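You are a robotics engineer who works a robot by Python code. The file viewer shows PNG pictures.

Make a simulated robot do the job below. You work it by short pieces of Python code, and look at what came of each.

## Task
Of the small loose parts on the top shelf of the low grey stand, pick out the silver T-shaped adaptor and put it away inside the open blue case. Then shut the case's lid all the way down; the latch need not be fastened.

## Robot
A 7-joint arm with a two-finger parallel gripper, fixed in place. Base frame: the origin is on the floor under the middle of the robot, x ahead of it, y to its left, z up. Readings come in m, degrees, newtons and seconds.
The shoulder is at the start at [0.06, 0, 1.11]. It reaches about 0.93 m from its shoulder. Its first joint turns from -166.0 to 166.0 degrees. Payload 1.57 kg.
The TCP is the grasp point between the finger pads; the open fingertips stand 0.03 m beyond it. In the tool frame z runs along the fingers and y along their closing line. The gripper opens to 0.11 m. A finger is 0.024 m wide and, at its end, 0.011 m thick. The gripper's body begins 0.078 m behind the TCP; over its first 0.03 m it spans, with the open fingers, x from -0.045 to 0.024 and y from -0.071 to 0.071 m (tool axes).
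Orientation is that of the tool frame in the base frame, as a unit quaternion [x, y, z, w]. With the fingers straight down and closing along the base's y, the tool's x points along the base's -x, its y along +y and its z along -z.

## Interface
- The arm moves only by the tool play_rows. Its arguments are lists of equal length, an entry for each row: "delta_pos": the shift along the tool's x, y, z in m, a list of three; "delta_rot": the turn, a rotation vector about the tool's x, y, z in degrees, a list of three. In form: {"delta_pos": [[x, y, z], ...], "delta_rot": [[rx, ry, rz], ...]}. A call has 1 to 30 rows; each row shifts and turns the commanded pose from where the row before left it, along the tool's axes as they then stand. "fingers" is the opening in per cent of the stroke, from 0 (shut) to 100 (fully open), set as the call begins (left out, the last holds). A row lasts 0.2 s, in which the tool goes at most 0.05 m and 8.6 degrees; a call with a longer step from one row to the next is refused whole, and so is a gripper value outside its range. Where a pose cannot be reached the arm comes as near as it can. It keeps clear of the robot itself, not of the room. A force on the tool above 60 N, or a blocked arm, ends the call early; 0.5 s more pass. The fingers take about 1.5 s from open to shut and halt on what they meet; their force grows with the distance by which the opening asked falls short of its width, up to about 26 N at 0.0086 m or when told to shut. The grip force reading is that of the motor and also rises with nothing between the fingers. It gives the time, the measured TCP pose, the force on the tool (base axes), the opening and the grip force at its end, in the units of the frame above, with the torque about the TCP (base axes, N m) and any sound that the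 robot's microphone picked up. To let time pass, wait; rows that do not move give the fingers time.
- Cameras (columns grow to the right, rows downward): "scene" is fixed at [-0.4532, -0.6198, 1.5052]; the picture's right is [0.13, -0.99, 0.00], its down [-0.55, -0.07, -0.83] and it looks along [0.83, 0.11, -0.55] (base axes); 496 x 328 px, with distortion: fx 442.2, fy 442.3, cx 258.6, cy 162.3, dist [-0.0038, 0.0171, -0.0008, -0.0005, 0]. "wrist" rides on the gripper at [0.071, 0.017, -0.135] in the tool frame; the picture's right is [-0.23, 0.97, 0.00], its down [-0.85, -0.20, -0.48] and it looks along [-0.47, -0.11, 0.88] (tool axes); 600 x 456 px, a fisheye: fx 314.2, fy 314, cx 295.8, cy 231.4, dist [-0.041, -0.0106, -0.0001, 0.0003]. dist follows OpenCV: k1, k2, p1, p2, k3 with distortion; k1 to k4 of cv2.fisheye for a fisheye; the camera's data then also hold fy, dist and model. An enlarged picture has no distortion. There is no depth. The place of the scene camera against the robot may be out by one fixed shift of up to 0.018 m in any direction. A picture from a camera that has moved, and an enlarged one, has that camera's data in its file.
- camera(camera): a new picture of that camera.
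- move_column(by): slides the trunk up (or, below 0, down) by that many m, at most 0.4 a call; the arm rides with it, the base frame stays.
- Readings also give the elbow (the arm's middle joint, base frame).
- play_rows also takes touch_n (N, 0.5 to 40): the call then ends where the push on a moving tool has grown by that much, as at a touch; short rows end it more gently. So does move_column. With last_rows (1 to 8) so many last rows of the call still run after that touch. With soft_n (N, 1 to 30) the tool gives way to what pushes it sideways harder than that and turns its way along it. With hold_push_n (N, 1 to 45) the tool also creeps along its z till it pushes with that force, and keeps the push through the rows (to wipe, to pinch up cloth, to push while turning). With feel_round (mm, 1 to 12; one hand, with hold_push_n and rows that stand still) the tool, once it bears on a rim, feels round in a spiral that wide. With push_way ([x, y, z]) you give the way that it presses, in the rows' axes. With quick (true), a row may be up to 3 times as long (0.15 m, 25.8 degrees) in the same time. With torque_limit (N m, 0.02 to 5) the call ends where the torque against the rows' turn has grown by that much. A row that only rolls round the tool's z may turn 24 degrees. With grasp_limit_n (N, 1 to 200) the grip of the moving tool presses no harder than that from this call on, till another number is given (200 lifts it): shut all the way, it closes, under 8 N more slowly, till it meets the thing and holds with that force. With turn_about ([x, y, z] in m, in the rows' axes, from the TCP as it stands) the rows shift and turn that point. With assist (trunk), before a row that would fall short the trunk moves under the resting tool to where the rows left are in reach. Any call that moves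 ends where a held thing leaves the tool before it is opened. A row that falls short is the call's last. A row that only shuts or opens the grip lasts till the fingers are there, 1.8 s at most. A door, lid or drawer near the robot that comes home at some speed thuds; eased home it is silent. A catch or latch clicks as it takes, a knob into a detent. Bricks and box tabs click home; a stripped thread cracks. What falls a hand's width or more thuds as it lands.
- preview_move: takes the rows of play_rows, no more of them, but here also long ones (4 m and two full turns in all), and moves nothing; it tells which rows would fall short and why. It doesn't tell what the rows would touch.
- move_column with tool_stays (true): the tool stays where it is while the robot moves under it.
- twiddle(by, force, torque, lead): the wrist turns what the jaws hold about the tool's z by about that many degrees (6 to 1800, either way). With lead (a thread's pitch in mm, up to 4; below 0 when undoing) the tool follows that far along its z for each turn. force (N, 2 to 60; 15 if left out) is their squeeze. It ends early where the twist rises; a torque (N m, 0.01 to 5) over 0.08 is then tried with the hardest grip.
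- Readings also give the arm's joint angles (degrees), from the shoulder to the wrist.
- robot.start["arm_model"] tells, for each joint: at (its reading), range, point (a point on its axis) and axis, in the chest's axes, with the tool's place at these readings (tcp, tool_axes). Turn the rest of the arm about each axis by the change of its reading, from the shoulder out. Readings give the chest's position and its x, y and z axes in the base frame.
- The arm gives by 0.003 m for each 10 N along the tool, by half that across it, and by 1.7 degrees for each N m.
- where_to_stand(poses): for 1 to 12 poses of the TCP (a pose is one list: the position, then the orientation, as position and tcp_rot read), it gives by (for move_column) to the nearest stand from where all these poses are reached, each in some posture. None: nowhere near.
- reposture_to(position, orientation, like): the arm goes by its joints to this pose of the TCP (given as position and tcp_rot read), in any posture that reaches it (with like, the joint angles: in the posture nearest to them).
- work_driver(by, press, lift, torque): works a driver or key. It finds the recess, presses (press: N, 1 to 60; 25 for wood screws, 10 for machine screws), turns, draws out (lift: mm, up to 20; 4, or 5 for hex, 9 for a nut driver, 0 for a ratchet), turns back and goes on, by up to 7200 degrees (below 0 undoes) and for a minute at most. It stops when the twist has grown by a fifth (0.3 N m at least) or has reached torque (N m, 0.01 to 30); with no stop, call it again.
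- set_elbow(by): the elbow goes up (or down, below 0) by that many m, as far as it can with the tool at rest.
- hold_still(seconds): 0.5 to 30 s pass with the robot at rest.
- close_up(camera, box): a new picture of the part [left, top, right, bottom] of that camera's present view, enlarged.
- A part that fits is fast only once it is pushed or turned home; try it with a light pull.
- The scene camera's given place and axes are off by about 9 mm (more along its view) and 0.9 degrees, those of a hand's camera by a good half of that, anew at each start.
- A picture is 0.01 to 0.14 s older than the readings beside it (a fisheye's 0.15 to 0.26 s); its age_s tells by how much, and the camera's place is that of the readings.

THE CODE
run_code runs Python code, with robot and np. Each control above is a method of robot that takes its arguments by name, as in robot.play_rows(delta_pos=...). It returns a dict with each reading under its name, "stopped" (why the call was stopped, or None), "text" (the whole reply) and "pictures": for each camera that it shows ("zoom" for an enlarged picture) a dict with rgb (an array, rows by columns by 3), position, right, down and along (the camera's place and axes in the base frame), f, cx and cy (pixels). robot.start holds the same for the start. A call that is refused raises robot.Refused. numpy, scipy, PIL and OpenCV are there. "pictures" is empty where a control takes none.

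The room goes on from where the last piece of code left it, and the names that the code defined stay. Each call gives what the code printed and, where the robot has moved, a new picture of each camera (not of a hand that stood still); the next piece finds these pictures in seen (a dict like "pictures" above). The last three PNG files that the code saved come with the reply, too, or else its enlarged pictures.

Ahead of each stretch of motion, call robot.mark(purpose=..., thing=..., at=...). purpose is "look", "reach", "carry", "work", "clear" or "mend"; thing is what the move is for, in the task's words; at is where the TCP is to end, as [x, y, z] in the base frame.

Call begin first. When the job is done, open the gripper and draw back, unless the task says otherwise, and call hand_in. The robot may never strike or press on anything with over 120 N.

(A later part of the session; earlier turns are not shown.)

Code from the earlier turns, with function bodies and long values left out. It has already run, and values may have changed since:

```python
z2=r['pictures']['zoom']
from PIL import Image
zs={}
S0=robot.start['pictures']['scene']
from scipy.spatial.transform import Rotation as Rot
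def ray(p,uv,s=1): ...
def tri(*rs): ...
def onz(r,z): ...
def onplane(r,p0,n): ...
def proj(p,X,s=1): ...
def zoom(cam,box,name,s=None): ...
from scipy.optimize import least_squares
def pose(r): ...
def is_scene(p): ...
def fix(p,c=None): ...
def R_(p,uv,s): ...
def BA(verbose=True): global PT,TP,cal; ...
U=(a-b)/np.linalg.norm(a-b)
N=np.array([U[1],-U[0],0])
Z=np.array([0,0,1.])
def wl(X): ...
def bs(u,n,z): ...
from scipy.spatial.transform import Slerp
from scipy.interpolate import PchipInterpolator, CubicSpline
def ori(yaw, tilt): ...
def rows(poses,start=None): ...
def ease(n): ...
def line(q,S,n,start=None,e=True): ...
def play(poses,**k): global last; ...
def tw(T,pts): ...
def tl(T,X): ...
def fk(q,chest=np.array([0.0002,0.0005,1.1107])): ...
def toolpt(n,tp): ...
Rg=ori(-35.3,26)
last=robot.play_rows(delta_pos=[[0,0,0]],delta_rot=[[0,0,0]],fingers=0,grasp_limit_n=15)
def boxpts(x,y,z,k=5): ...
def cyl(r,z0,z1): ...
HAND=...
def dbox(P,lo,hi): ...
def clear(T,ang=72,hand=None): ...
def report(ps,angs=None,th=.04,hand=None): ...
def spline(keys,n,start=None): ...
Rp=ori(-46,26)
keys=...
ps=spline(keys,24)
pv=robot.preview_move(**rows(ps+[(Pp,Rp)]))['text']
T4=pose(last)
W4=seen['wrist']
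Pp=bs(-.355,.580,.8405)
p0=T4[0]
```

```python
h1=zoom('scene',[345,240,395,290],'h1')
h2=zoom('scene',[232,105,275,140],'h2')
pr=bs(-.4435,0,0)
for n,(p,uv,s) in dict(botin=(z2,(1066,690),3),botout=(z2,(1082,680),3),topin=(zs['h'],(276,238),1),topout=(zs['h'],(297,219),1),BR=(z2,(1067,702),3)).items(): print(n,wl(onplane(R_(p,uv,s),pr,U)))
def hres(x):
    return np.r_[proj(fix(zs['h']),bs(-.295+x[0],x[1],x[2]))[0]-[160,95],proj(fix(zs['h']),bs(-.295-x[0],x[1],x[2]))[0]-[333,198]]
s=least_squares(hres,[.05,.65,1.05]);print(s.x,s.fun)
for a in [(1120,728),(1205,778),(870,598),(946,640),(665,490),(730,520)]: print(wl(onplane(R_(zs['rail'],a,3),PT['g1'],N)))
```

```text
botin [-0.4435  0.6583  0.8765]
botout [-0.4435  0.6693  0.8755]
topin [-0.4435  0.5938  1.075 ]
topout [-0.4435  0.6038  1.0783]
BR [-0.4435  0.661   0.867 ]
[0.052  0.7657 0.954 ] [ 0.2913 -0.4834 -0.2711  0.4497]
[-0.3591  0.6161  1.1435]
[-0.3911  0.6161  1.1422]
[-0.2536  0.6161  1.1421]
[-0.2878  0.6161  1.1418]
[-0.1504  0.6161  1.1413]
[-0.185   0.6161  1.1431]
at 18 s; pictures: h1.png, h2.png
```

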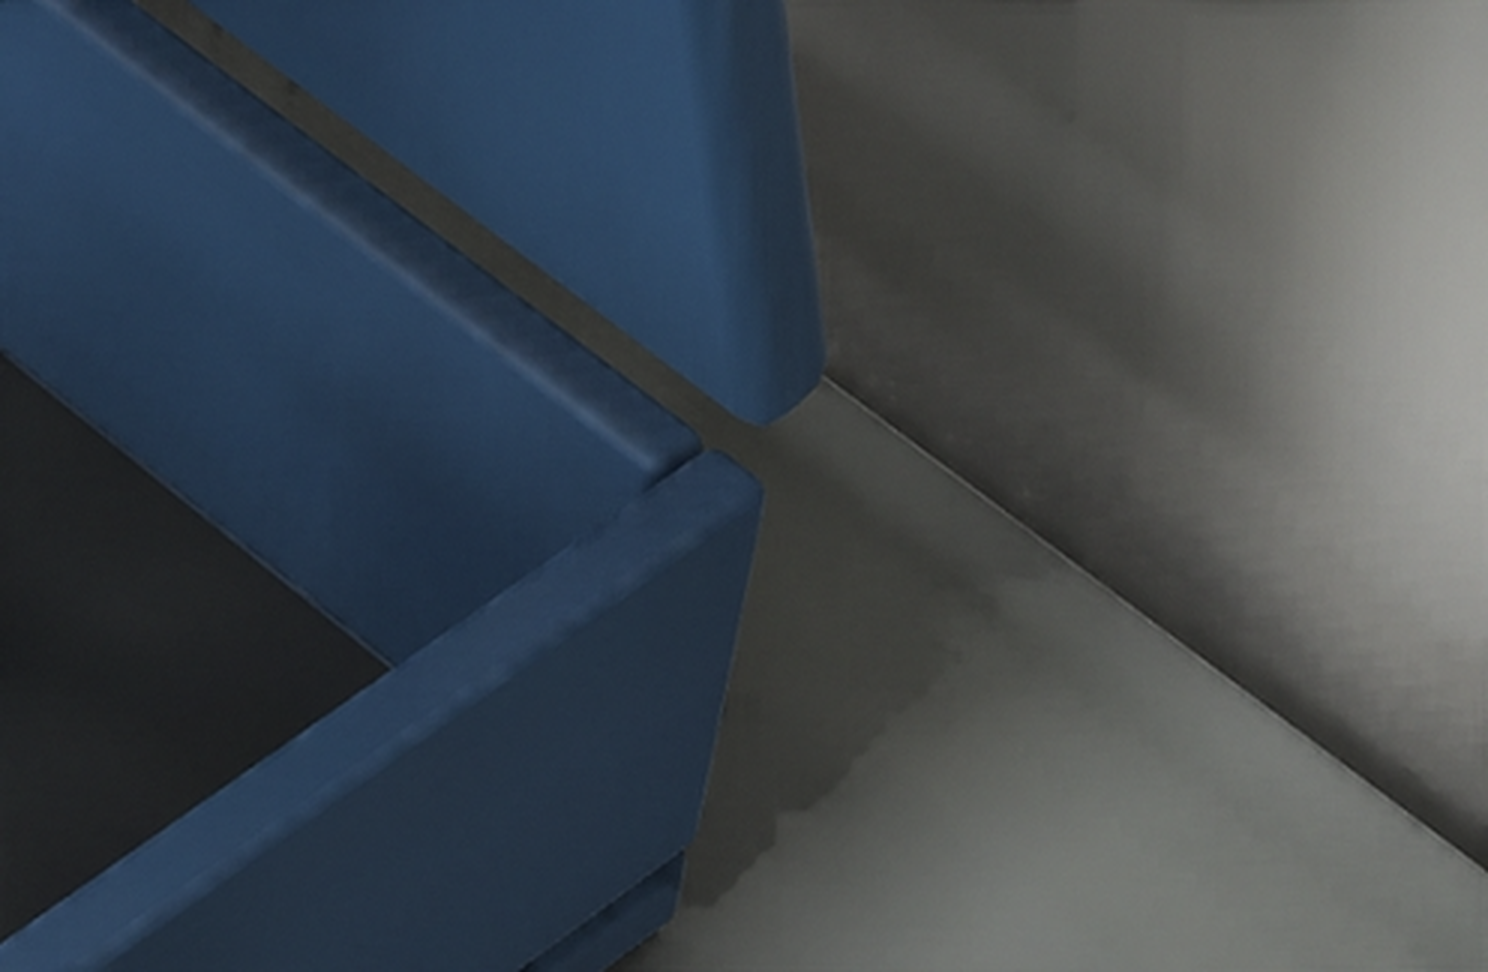

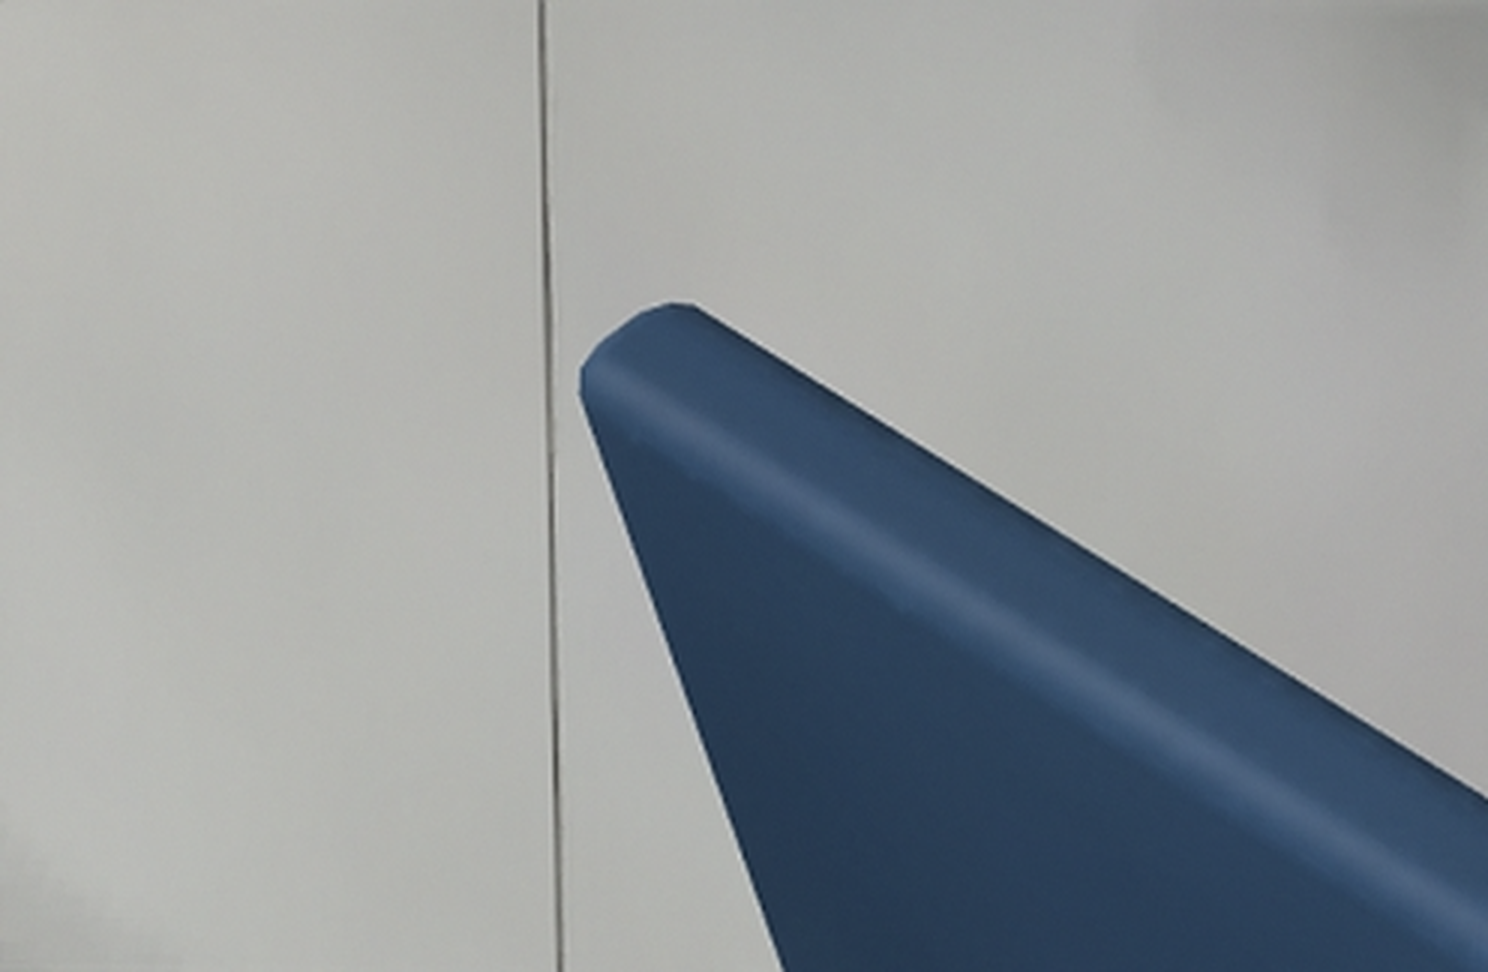

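```python
pl=bs(-.1475,0,0)
for uv in [(578,365),(680,298)]: print(wl(onplane(R_(h2,uv,3),pl,U)))
for uv in [(160,95),(333,198)]: print(wl(onplane(R_(zs['h'],uv,1),bs(0,.65,0),N)))
HN,HZ,RL=0.666,0.874,0.217
HB=[[-.435,.16,0],[-.31,.21,.05]]
phi=np.radians(45); zl=np.sin(phi)*N-np.cos(phi)*Z; Rl=np.c_[U,np.cross(zl,U),zl]
wL=0.042; uL=-0.213
def lidpt(r,h,th,u=None):
    a=np.radians(th); return bs(uL if u is None else u,HN-r*np.cos(a)+h*np.sin(a),HZ+r*np.sin(a)+h*np.cos(a))
def lidpose(th,depth,gap=0):
    m=np.radians(th-45); A=lidpt(RL-depth,0.004+max(0,depth*np.tan(m))+gap,th)
    return A-Rl@np.array([0,wL/2,0.03]),Rl
Pin=lidpose(72,.018)[0]+Rl[:,1]*0.008
Ppi=Pin-zl*0.04
print(wl(Pin),wl(Ppi))
p5,R5=pose(last)
sl=Slerp([0,1],Rot.from_matrix([R5,Rl]))
keys=[(p5+Z*.035-N*.014,R5),(bs(-.33,.52,.96),sl(.25).as_matrix()),(bs(-.265,.50,1.06),sl(.72).as_matrix()),(bs(-.225,.525,1.112),sl(.96).as_matrix()),(Ppi,Rl)]
psl=spline(keys,22)
H2=dict(HAND);H2['fing']=np.vstack([boxpts((-.012,.012),(s*.021,s*.032),(-.078,.03),7) for s in(1,-1)]+[boxpts((-.012,.012),(s*.021,s*.039),(-.078,.01),7) for s in(1,-1)])
report(psl,hand=H2)
rr=rows(psl);print(max(np.linalg.norm(d) for d in rr['delta_pos']),max(np.linalg.norm(d) for d in rr['delta_rot']))
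dep=PchipInterpolator([-5,0,8,16,30,50,72],[.013,.013,.014,.029,.026,.021,.018])
ths=[72,60,45,30,16,12,8,4,0]
sw=[lidpose(t,float(dep(t))) for t in ths]
print('swing');report([(Pin,Rl)]+sw,[72]+ths,hand=H2)
print(robot.preview_move(**rows(psl[1::2]+[(Pin,Rl)]+sw))['text'])
```

```text
[-0.1475  0.5963  1.0759]
[-0.1475  0.6055  1.0782]
[-0.3397  0.65    1.0539]
[-0.4248  0.65    1.0545]
[-0.213   0.5866  1.0794] [-0.213   0.5583  1.1076]
fing-lid 0.018 21
fing-plugs 0.015 21
fing-right 0.04 0
aux-lid 0.04 0
cam-latch 0.016 0
0.023079074632465505 7.890037603716383
swing
fing-lid -0.001 9
fing-plugs 0.008 0
fing-rail 0.035 0
fing-front 0.012 8
fing-latch 0.025 7
every row is in reach
at 18 s; pictures: scene, wrist
```

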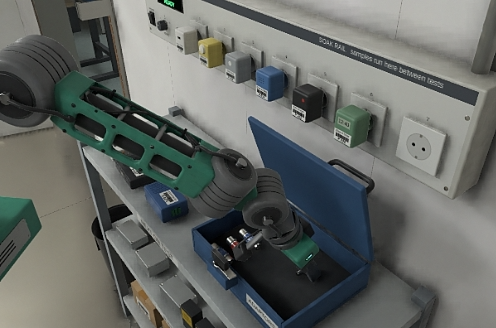

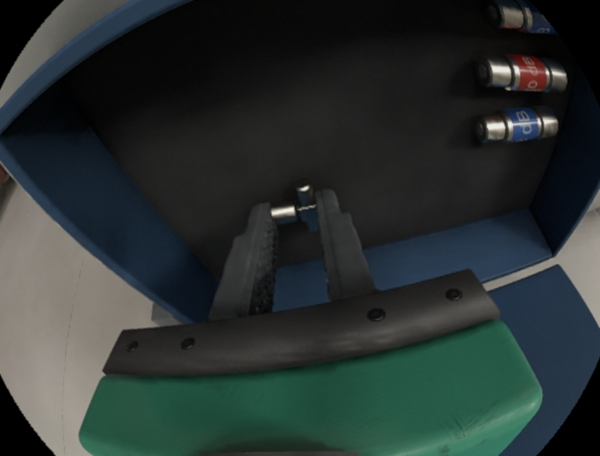

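```python
robot.mark(purpose='clear',thing='silver T-shaped adaptor',at=p5.tolist())
last=robot.play_rows(delta_pos=[[0,0,0]],delta_rot=[[0,0,0]],fingers=38);print(last['width'],last['stopped'],last['wrist_force'])
if last['width']>0.038:
    psl=spline(keys,22)
    robot.mark(purpose='reach',thing="the blue case's lid",at=Pin.tolist())
    play(psl)
    i1=zoom('scene',[190,60,390,230],'i1')
    i2=zoom('scene',[220,215,370,320],'i2')
```

```text
0.0423 None [0.0, -0.5, -0.2]
clock: 24.1
position: [0.2445, -0.5449, 1.1085]
tcp_rot: [0.854, 0.353, 0.148, 0.353]
wrist_force: [-0.9, -0.3, 0.0]
moment: [0.02, 0.0, -0.01]
width: 0.0423
grip_force: 0.1
joint angles: [86.9, 5.2, 9.3, 102.1, -31.0, 23.5, 71.1]
elbow: [0.0668, -0.089, 1.4094]
joints allow a turn about the tool's z of: [100.0, -240.0]
trunk travel left (down, up): [-0.517, 0.073]
chest position: [0.0003, 0.0007, 1.1107]
chest axes: [[1.0, 0.0, 0.0], [0.0, 1.0, -0.0001], [0.0, 0.0001, 1.0]]
wall [-0.2117  0.5584  1.1085]
at 24 s; pictures: scene, wrist, i1.png, i2.png
```

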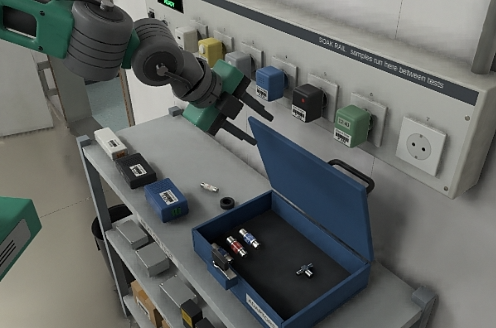

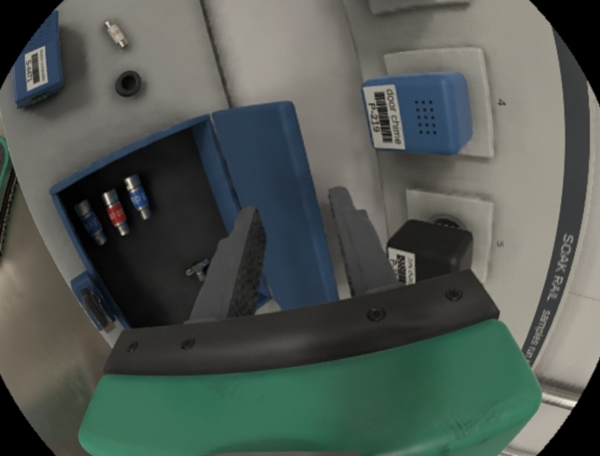

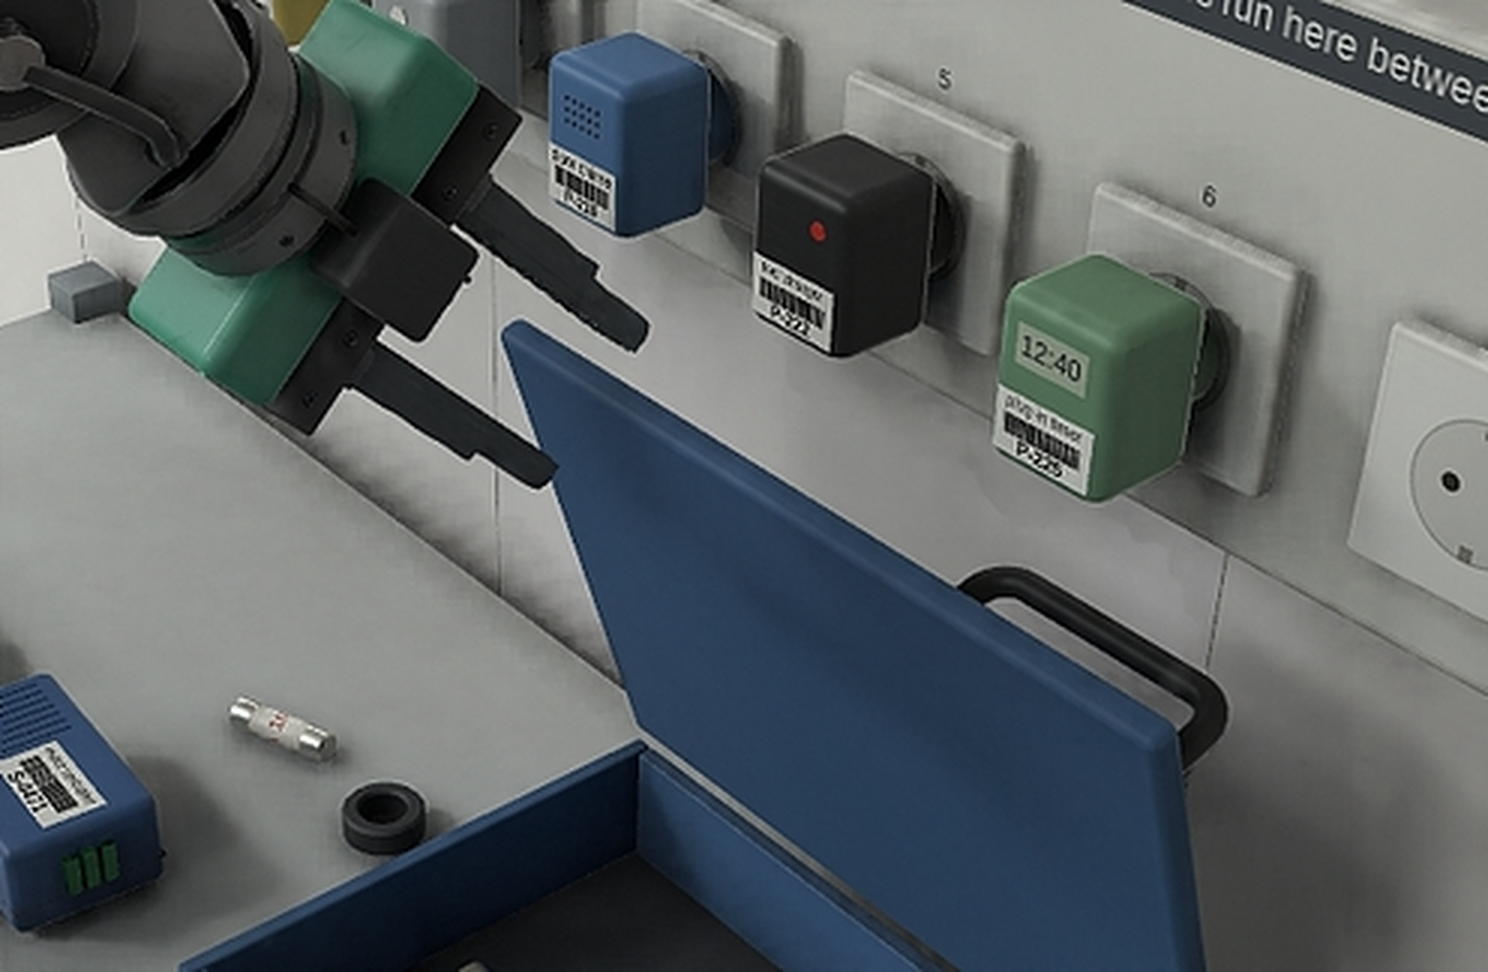

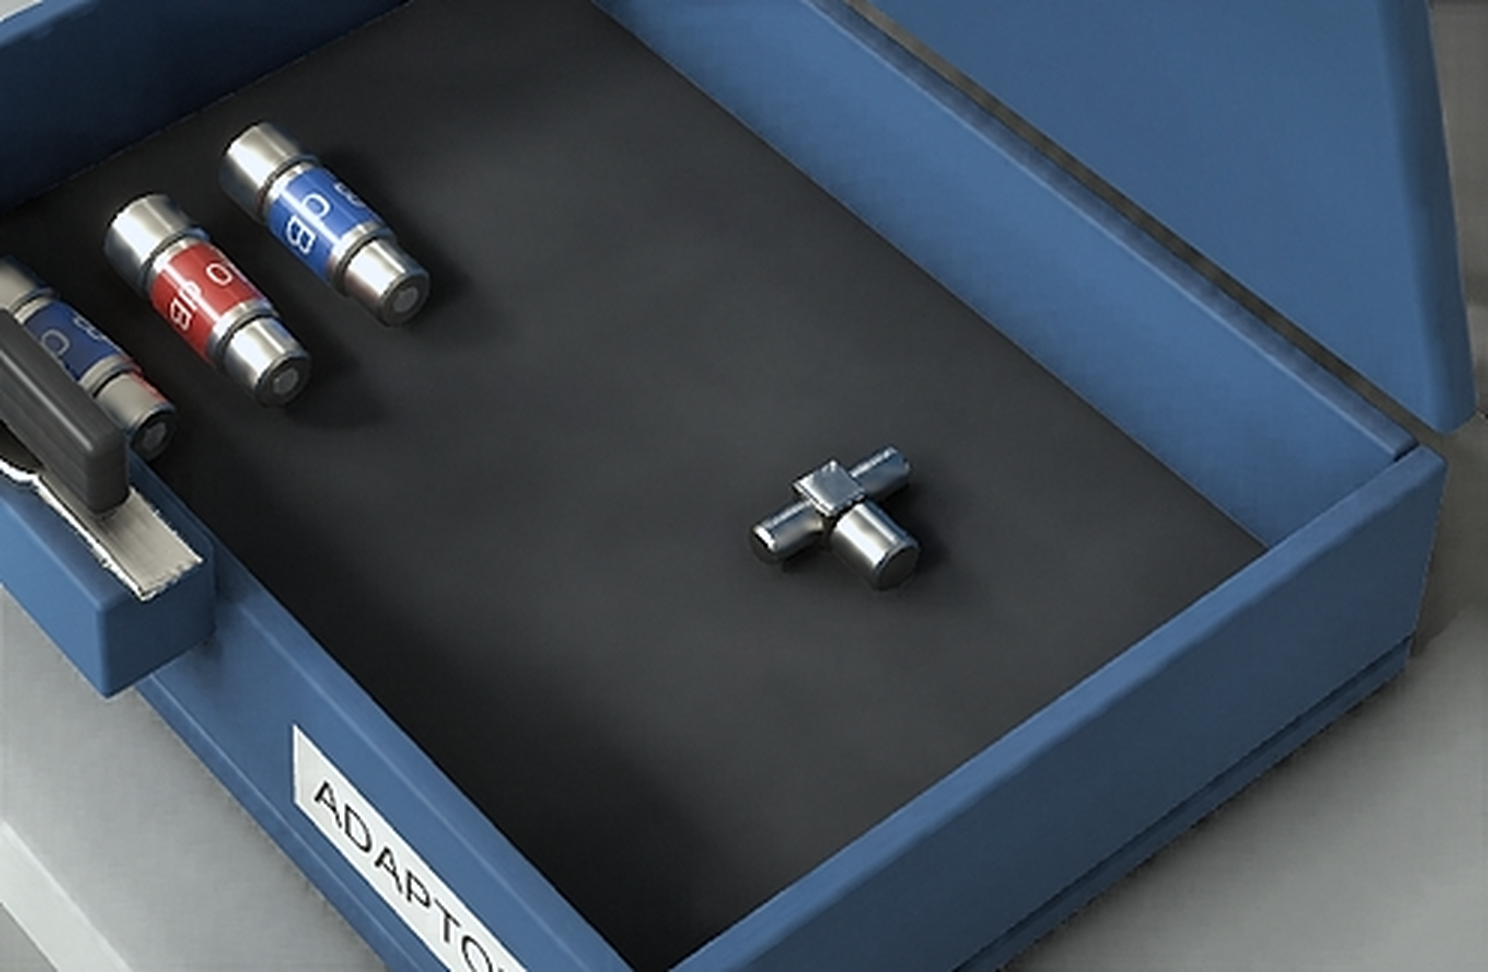

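```python
T6=pose(last);W6=seen['wrist']
print(wl(tri(R_(W6,(293,101),1),R_(h2,(680,298),3))[0]),tri(R_(W6,(293,101),1),R_(h2,(680,298),3))[1])
print(wl(lidpt(RL,.004,72)),proj(fix(W6),[lidpt(RL,.004,72,u) for u in(-.1475,-.213,-.27)]))
print(proj(fix(i1),tw(T6,[[-.011,.021,.03],[-.011,-.021,.03]]),3))
print(wl(tri(R_(W6,(50,191),1),R_(z2,(303,552),3))[0]))
```

```text
[-0.1481  0.6047  1.0784] [0.0004, 0.0004]
[-0.213   0.6027  1.0816] [[294.7815 100.0786]
 [318.598  197.1532]
 [334.2079 266.7153]]
[[635.7423 351.4778]
 [563.043  460.1987]]
[-0.1484  0.4461  0.8648]
at 24 s; pictures: none, as the robot has not moved
```

```python
RL=0.216
Pin=lidpose(73,.018)[0]+Rl[:,1]*0.006
ths=[73,71,68.5,66,63,60,57,55]
ps=line(Pin,Rl,4,e=False)+[lidpose(t,float(dep(min(t,72)))) for t in ths]
robot.mark(purpose='work',thing="the blue case's lid",at=lidpose(0,.013)[0].tolist())
play(ps,touch_n=9)
j1=zoom('scene',[170,80,420,328],'j1')
```

```text
clock: 29.2
position: [0.2195, -0.5202, 1.0437]
tcp_rot: [0.853, 0.353, 0.147, 0.354]
wrist_force: [1.0, 0.7, 1.2]
moment: [0.03, 0.01, 0.02]
width: 0.0424
grip_force: 0.2
joint angles: [90.4, 3.4, 14.3, 109.7, -31.5, 15.1, 63.4]
elbow: [0.0601, -0.0901, 1.4054]
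joints allow a turn about the tool's z of: [110.0, -230.0]
trunk travel left (down, up): [-0.517, 0.073]
chest position: [0.0003, 0.0006, 1.1107]
chest axes: [[1.0, 0.0, 0.0], [0.0, 1.0, 0.0], [0.0, 0.0, 1.0]]
wall [-0.212   0.5233  1.0437]
at 29 s; pictures: scene, wrist, j1.png
```

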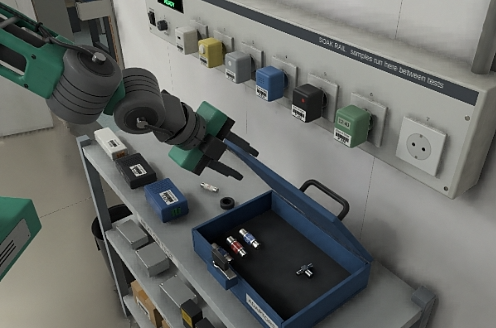

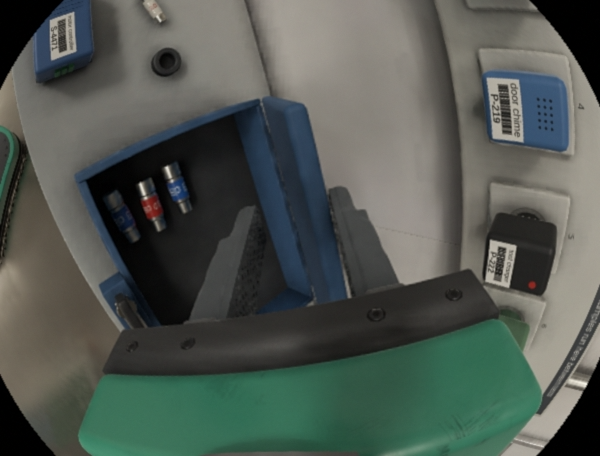

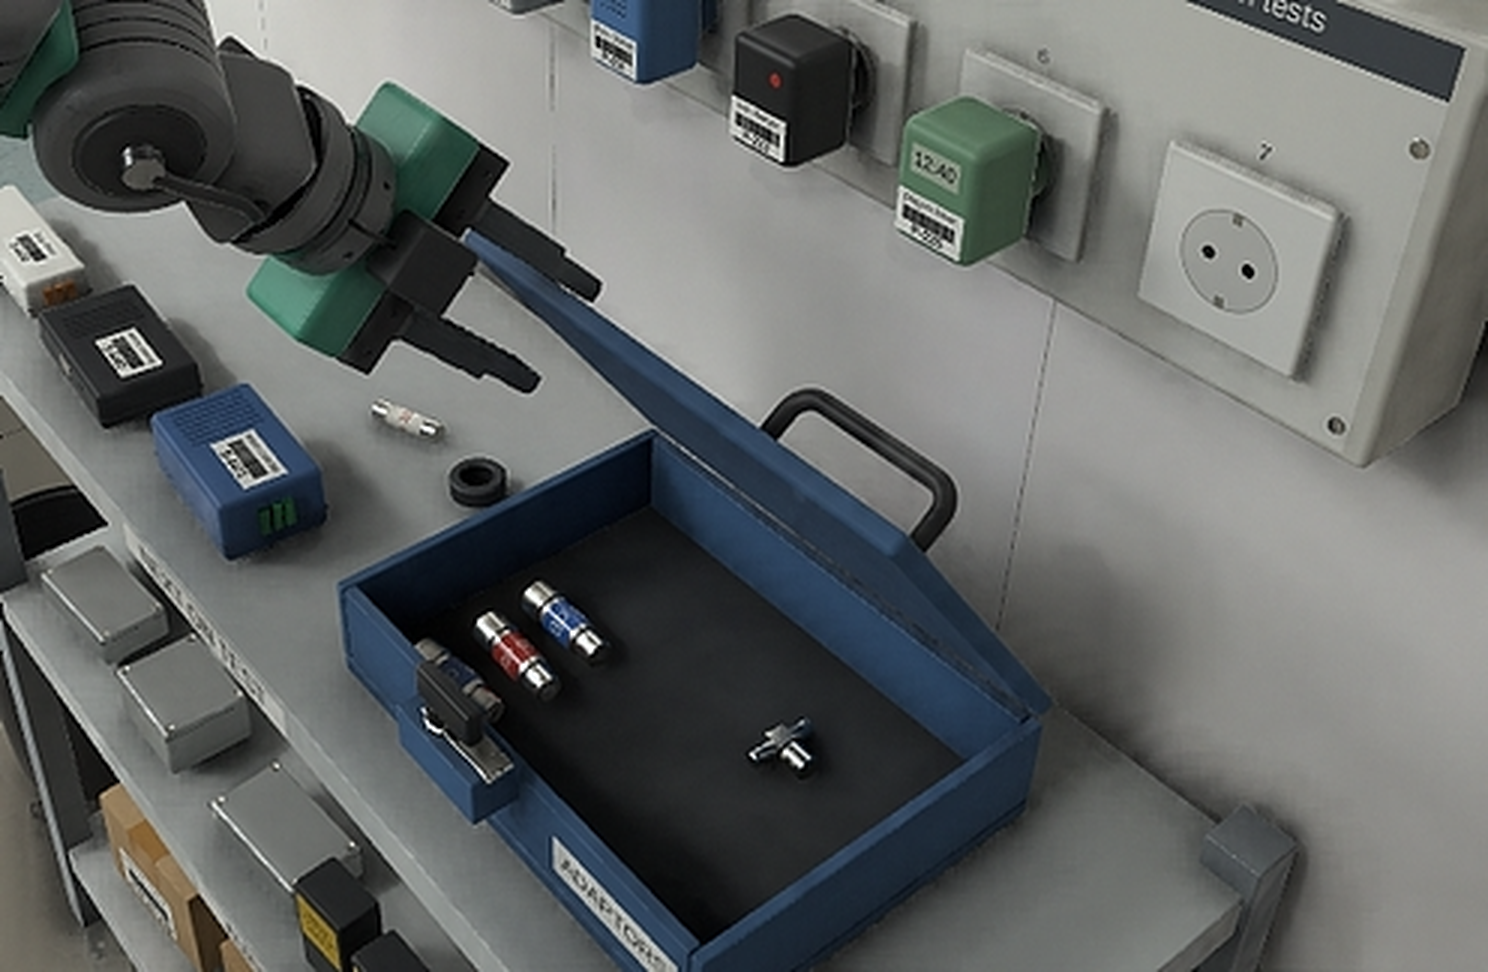

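```python
ths=55+(16-55)*ease(12)
ps=[lidpose(t,float(dep(t))) for t in ths]
pv=robot.preview_move(**rows(ps))['text'];print(pv)
if 'every row' in pv:
    robot.mark(purpose='work',thing="the blue case's lid",at=lidpose(0,.013)[0].tolist())
    play(ps)
    k1=zoom('scene',[150,150,400,328],'k1')
```

```text
every row is in reach
clock: 32.0
position: [0.1682, -0.4691, 0.9346]
tcp_rot: [0.854, 0.353, 0.147, 0.352]
wrist_force: [0.2, 0.1, -0.5]
moment: [0.04, 0.01, 0.01]
width: 0.0423
grip_force: 0.4
joint angles: [99.6, 5.1, 23.4, 118.3, -35.3, 2.6, 47.0]
elbow: [0.0388, -0.1204, 1.3858]
joints allow a turn about the tool's z of: [120.0, -220.0]
trunk travel left (down, up): [-0.517, 0.073]
chest position: [0.0003, 0.0005, 1.1107]
chest axes: [[1.0, 0.0, 0.0], [0.0, 1.0, 0.0001], [0.0, -0.0001, 1.0]]
wall [-0.2122  0.4509  0.9346]
at 32 s; pictures: scene, wrist, k1.png
```

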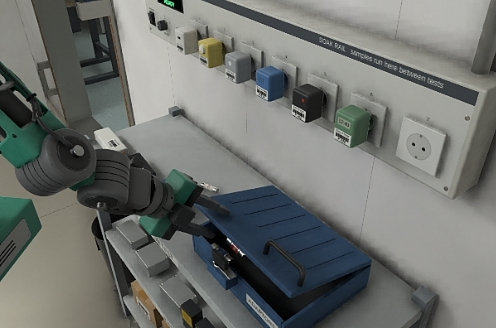

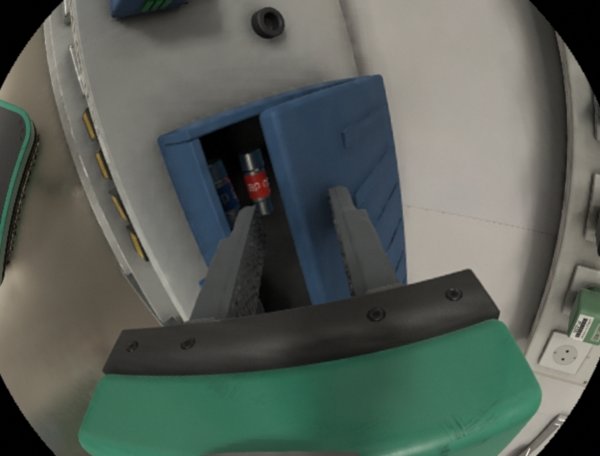

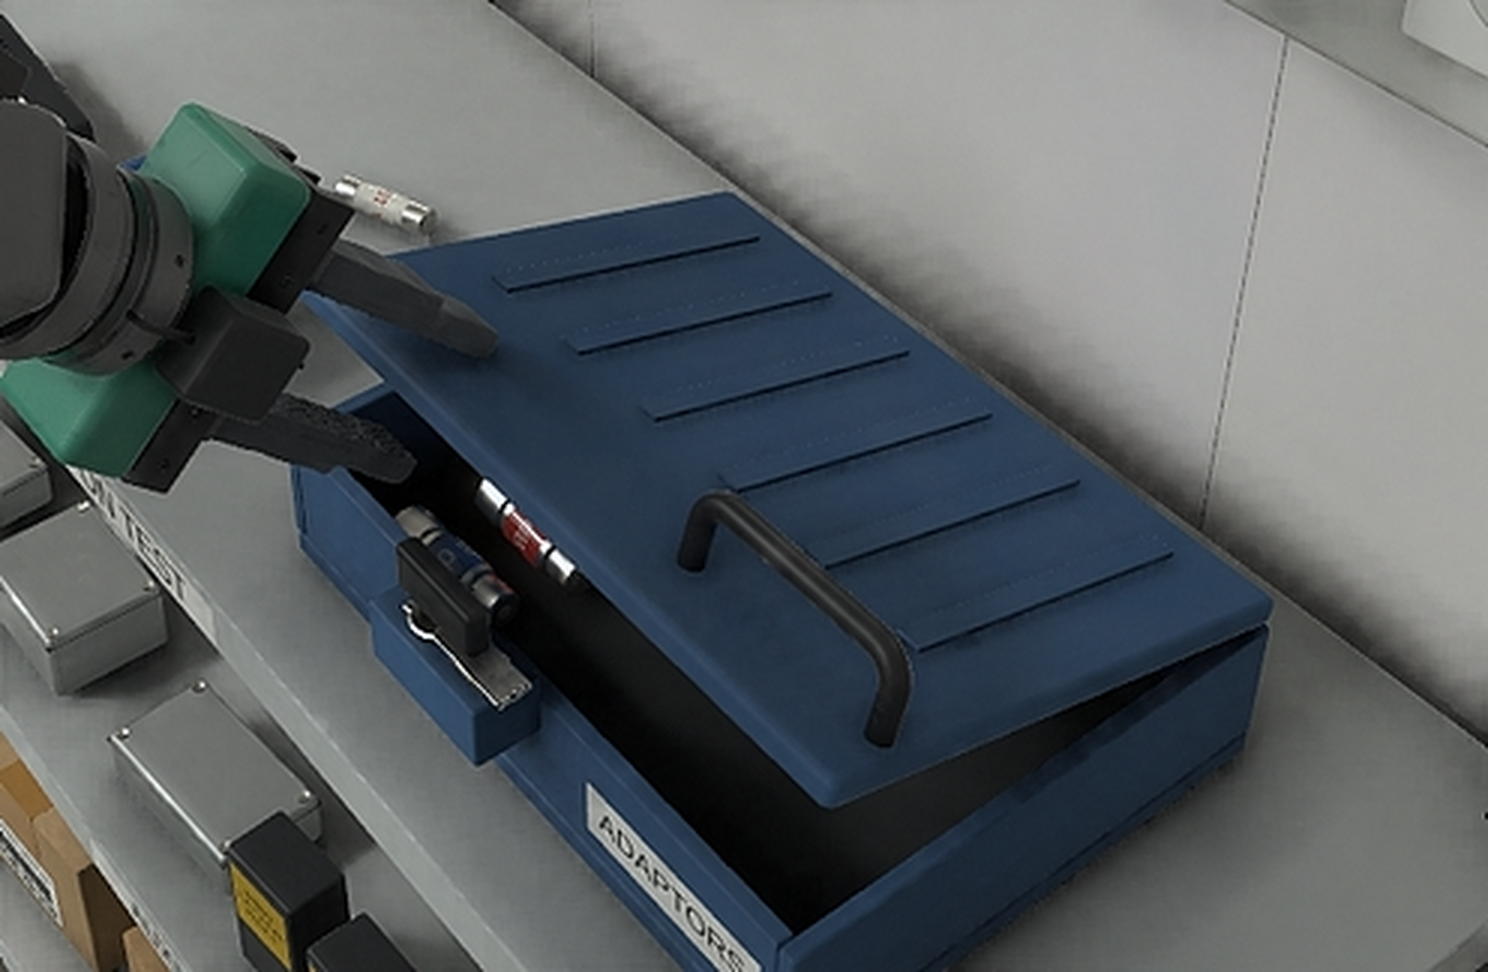

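```python
ths=[14.5,13,11.5,10,8,6,4.5,3,2,1.2,.5,0,-.5,-1,-1.5,-2,-2.5]
ps=[lidpose(t,float(dep(t))) for t in ths]
pv=robot.preview_move(**rows(ps))['text'];print(pv);print(wl(lidpose(0,.013)[0]))
if 'every row' in pv:
    robot.mark(purpose='work',thing="the blue case's lid",at=lidpose(0,.013)[0].tolist())
    play(ps,touch_n=7)
    l1=zoom('scene',[150,170,400,328],'l1')
    l2=zoom('wrist',[190,70,410,290],'l2')
```

```text
every row is in reach
[-0.213   0.4269  0.8844]
clock: 36.3
position: [0.1498, -0.4537, 0.883]
tcp_rot: [0.853, 0.351, 0.146, 0.359]
wrist_force: [-0.1, 0.2, 2.3]
moment: [-0.02, -0.1, -0.01]
width: 0.0424
grip_force: 0.3
joint angles: [103.5, 10.0, 28.3, 118.0, -37.3, -3.8, 38.6]
elbow: [0.0243, -0.1486, 1.3639]
joints allow a turn about the tool's z of: [130.0, -210.0]
trunk travel left (down, up): [-0.517, 0.073]
chest position: [0.0002, 0.0006, 1.1107]
chest axes: [[1.0, 0.0, 0.0001], [0.0, 1.0, 0.0], [-0.0001, 0.0, 1.0]]
stopped in row 17: the force on the tool changed by as much as was asked; the commanded pose now lies on the row's line, as far along as the tool got
wall [-0.2144  0.427   0.883 ]
at 36 s; pictures: scene, wrist, l1.png, l2.png
```

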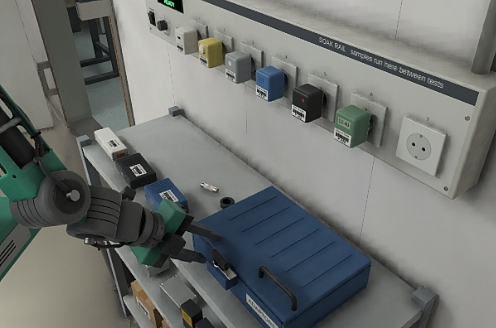

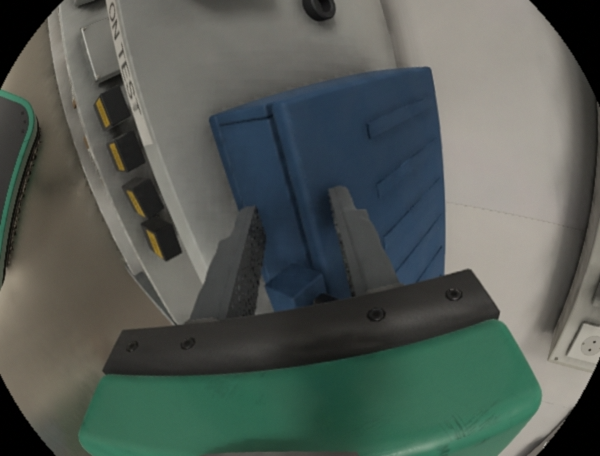

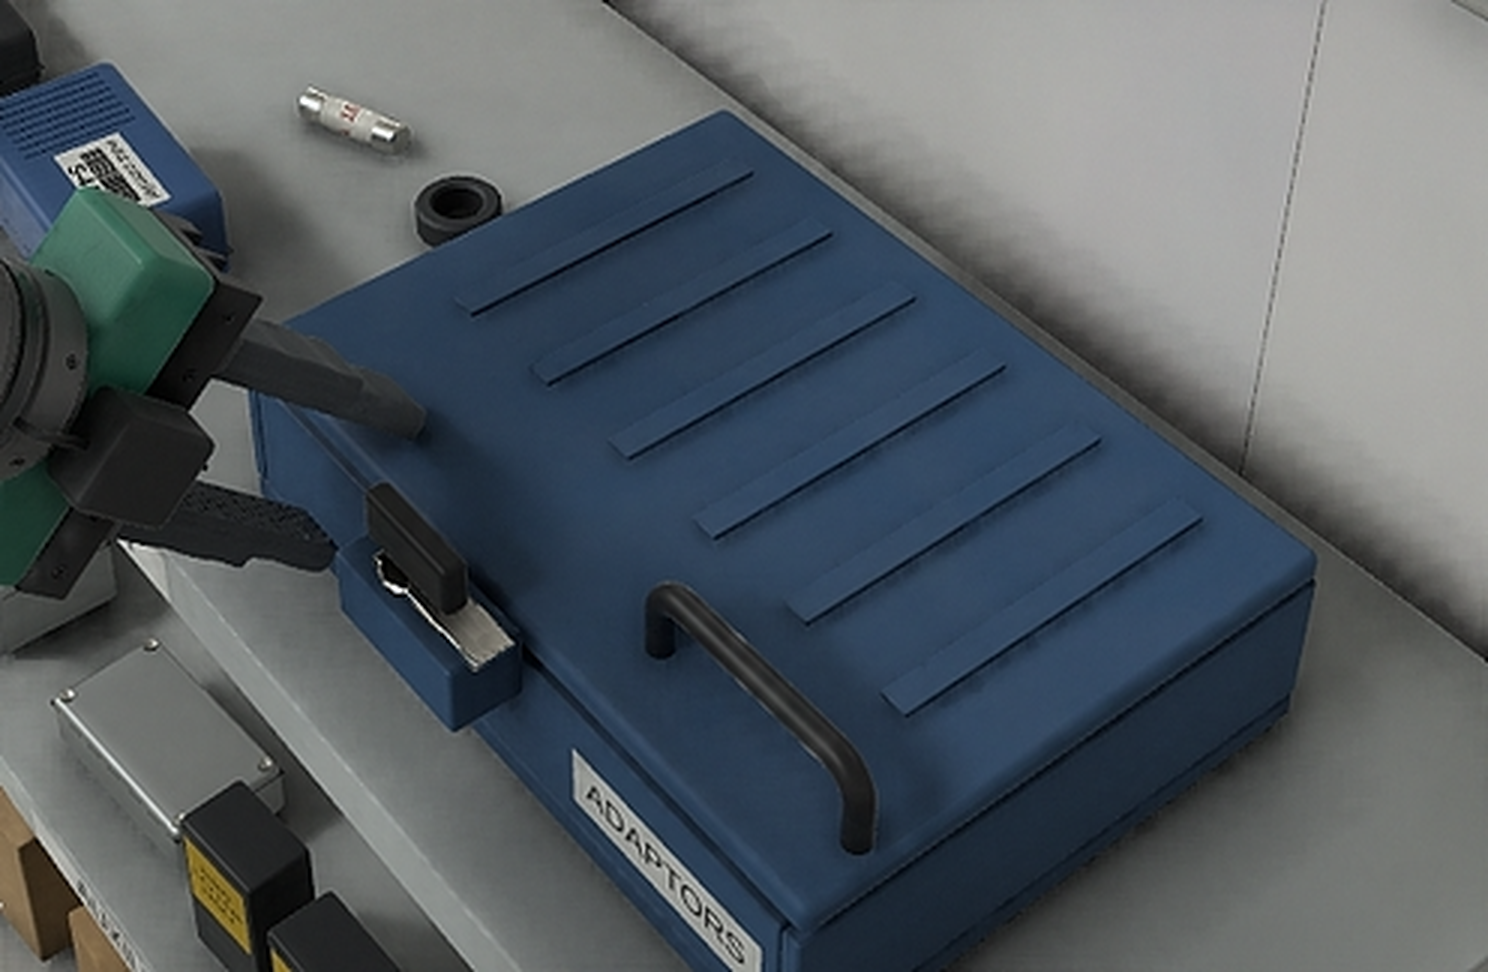

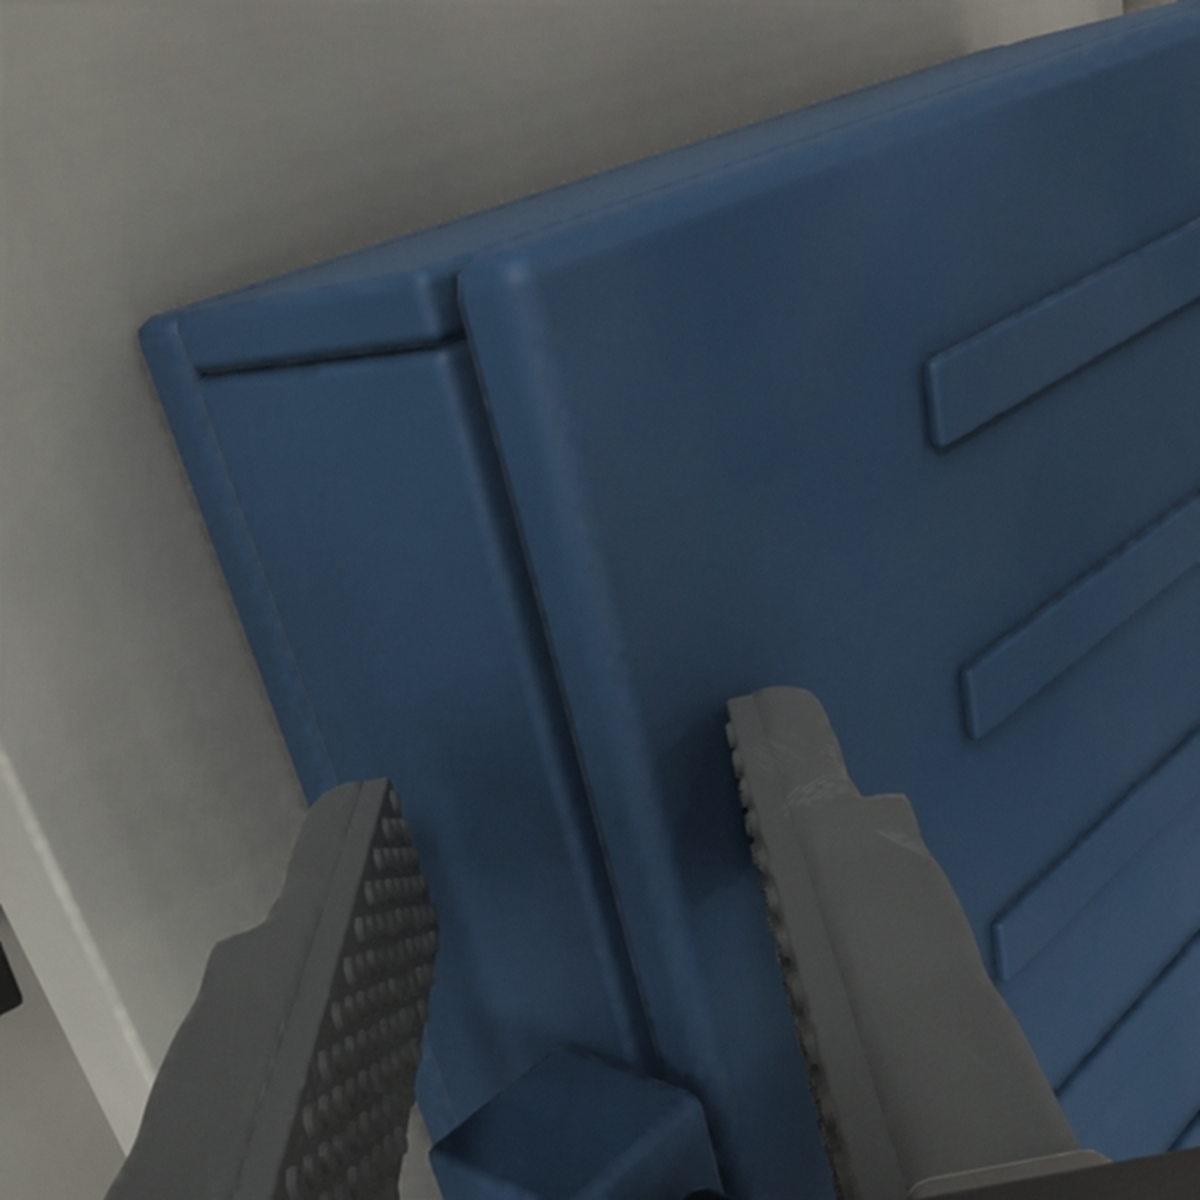

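```python
m1=zoom('scene',[265,292,315,328],'m1')
m2=zoom('scene',[340,250,390,286],'m2')
```

```text
at 36 s; pictures: m1.png, m2.png
```

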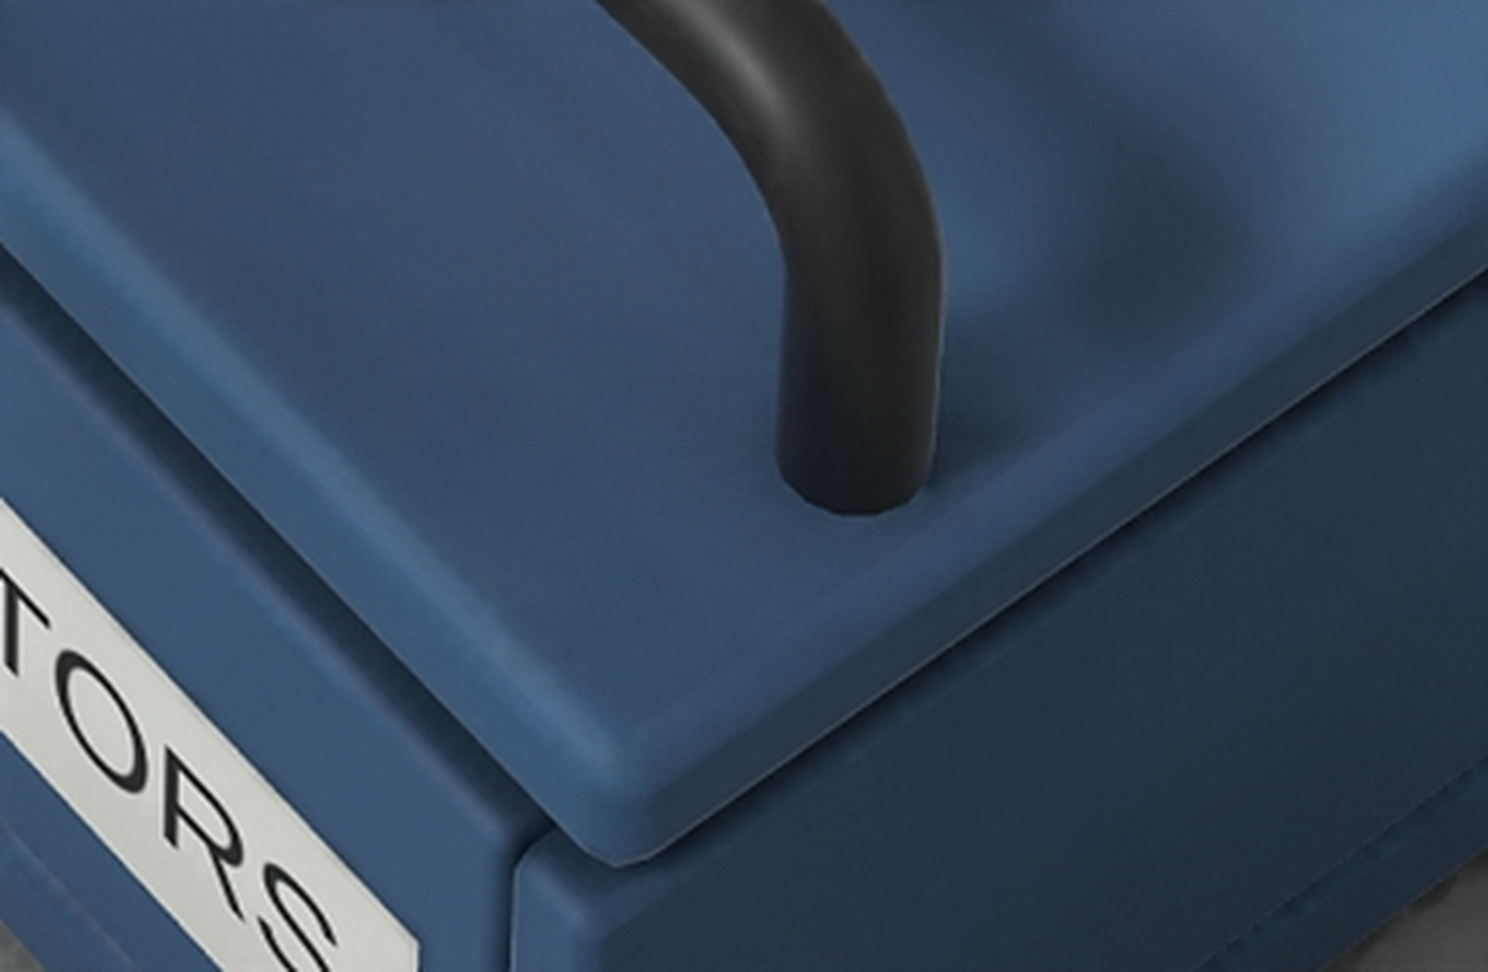

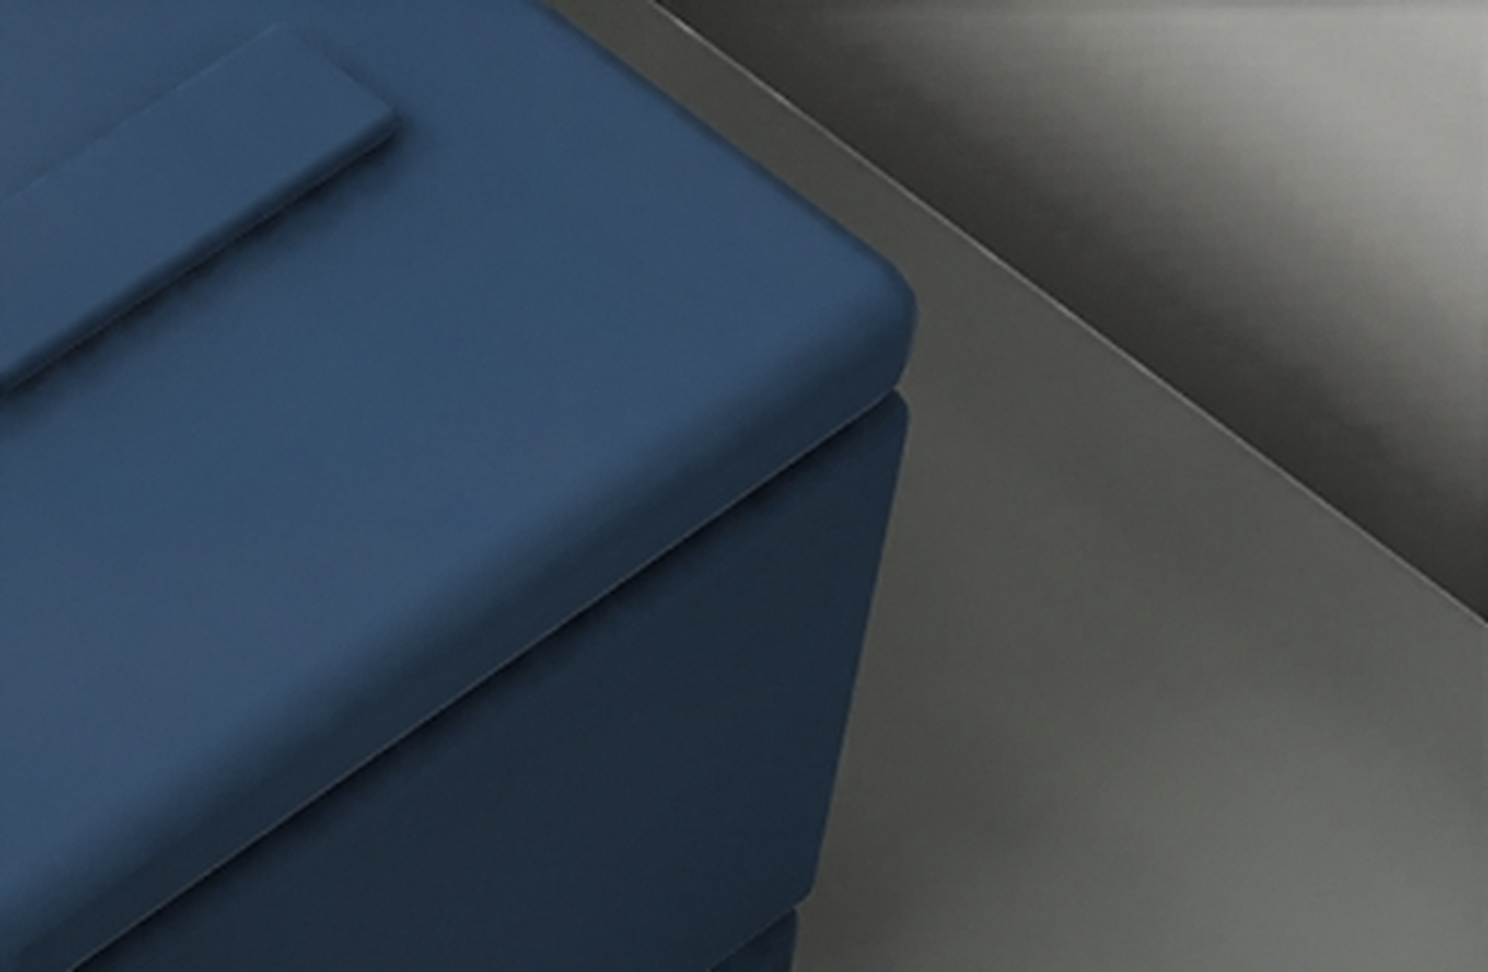

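```python
Pe=bs(-.214,.375,1.06)
ps=line(Pe,pose(last)[1],10)
pv=robot.preview_move(**rows(ps))['text'];print(pv)
if 'every row' in pv:
    robot.mark(purpose='clear',thing="the blue case's lid",at=Pe.tolist())
    play(ps,fingers=100)
    n1=zoom('scene',[265,292,315,328],'n1',2)
    Image.fromarray(np.hstack([S0['rgb'],robot.camera(camera='scene')['pictures']['scene']['rgb']])).resize((1984,656),Image.LANCZOS).save('cmp2.png')
```

```text
every row is in reach
clock: 38.7
position: [0.1138, -0.4157, 1.0586]
tcp_rot: [0.854, 0.351, 0.144, 0.356]
wrist_force: [0.2, 0.2, 0.4]
moment: [0.02, -0.01, -0.03]
width: 0.1099
grip_force: 0.1
joint angles: [113.2, -14.4, 15.0, 127.9, -45.0, 22.5, 51.1]
elbow: [0.0611, -0.0003, 1.4181]
joints allow a turn about the tool's z of: [120.0, -220.0]
trunk travel left (down, up): [-0.517, 0.073]
chest position: [0.0002, 0.0006, 1.1107]
chest axes: [[1.0, 0.0, 0.0001], [0.0, 1.0, 0.0], [-0.0001, 0.0, 1.0]]
wall [-0.213   0.3747  1.0586]
at 39 s; pictures: scene, wrist, n1.png, cmp2.png
```

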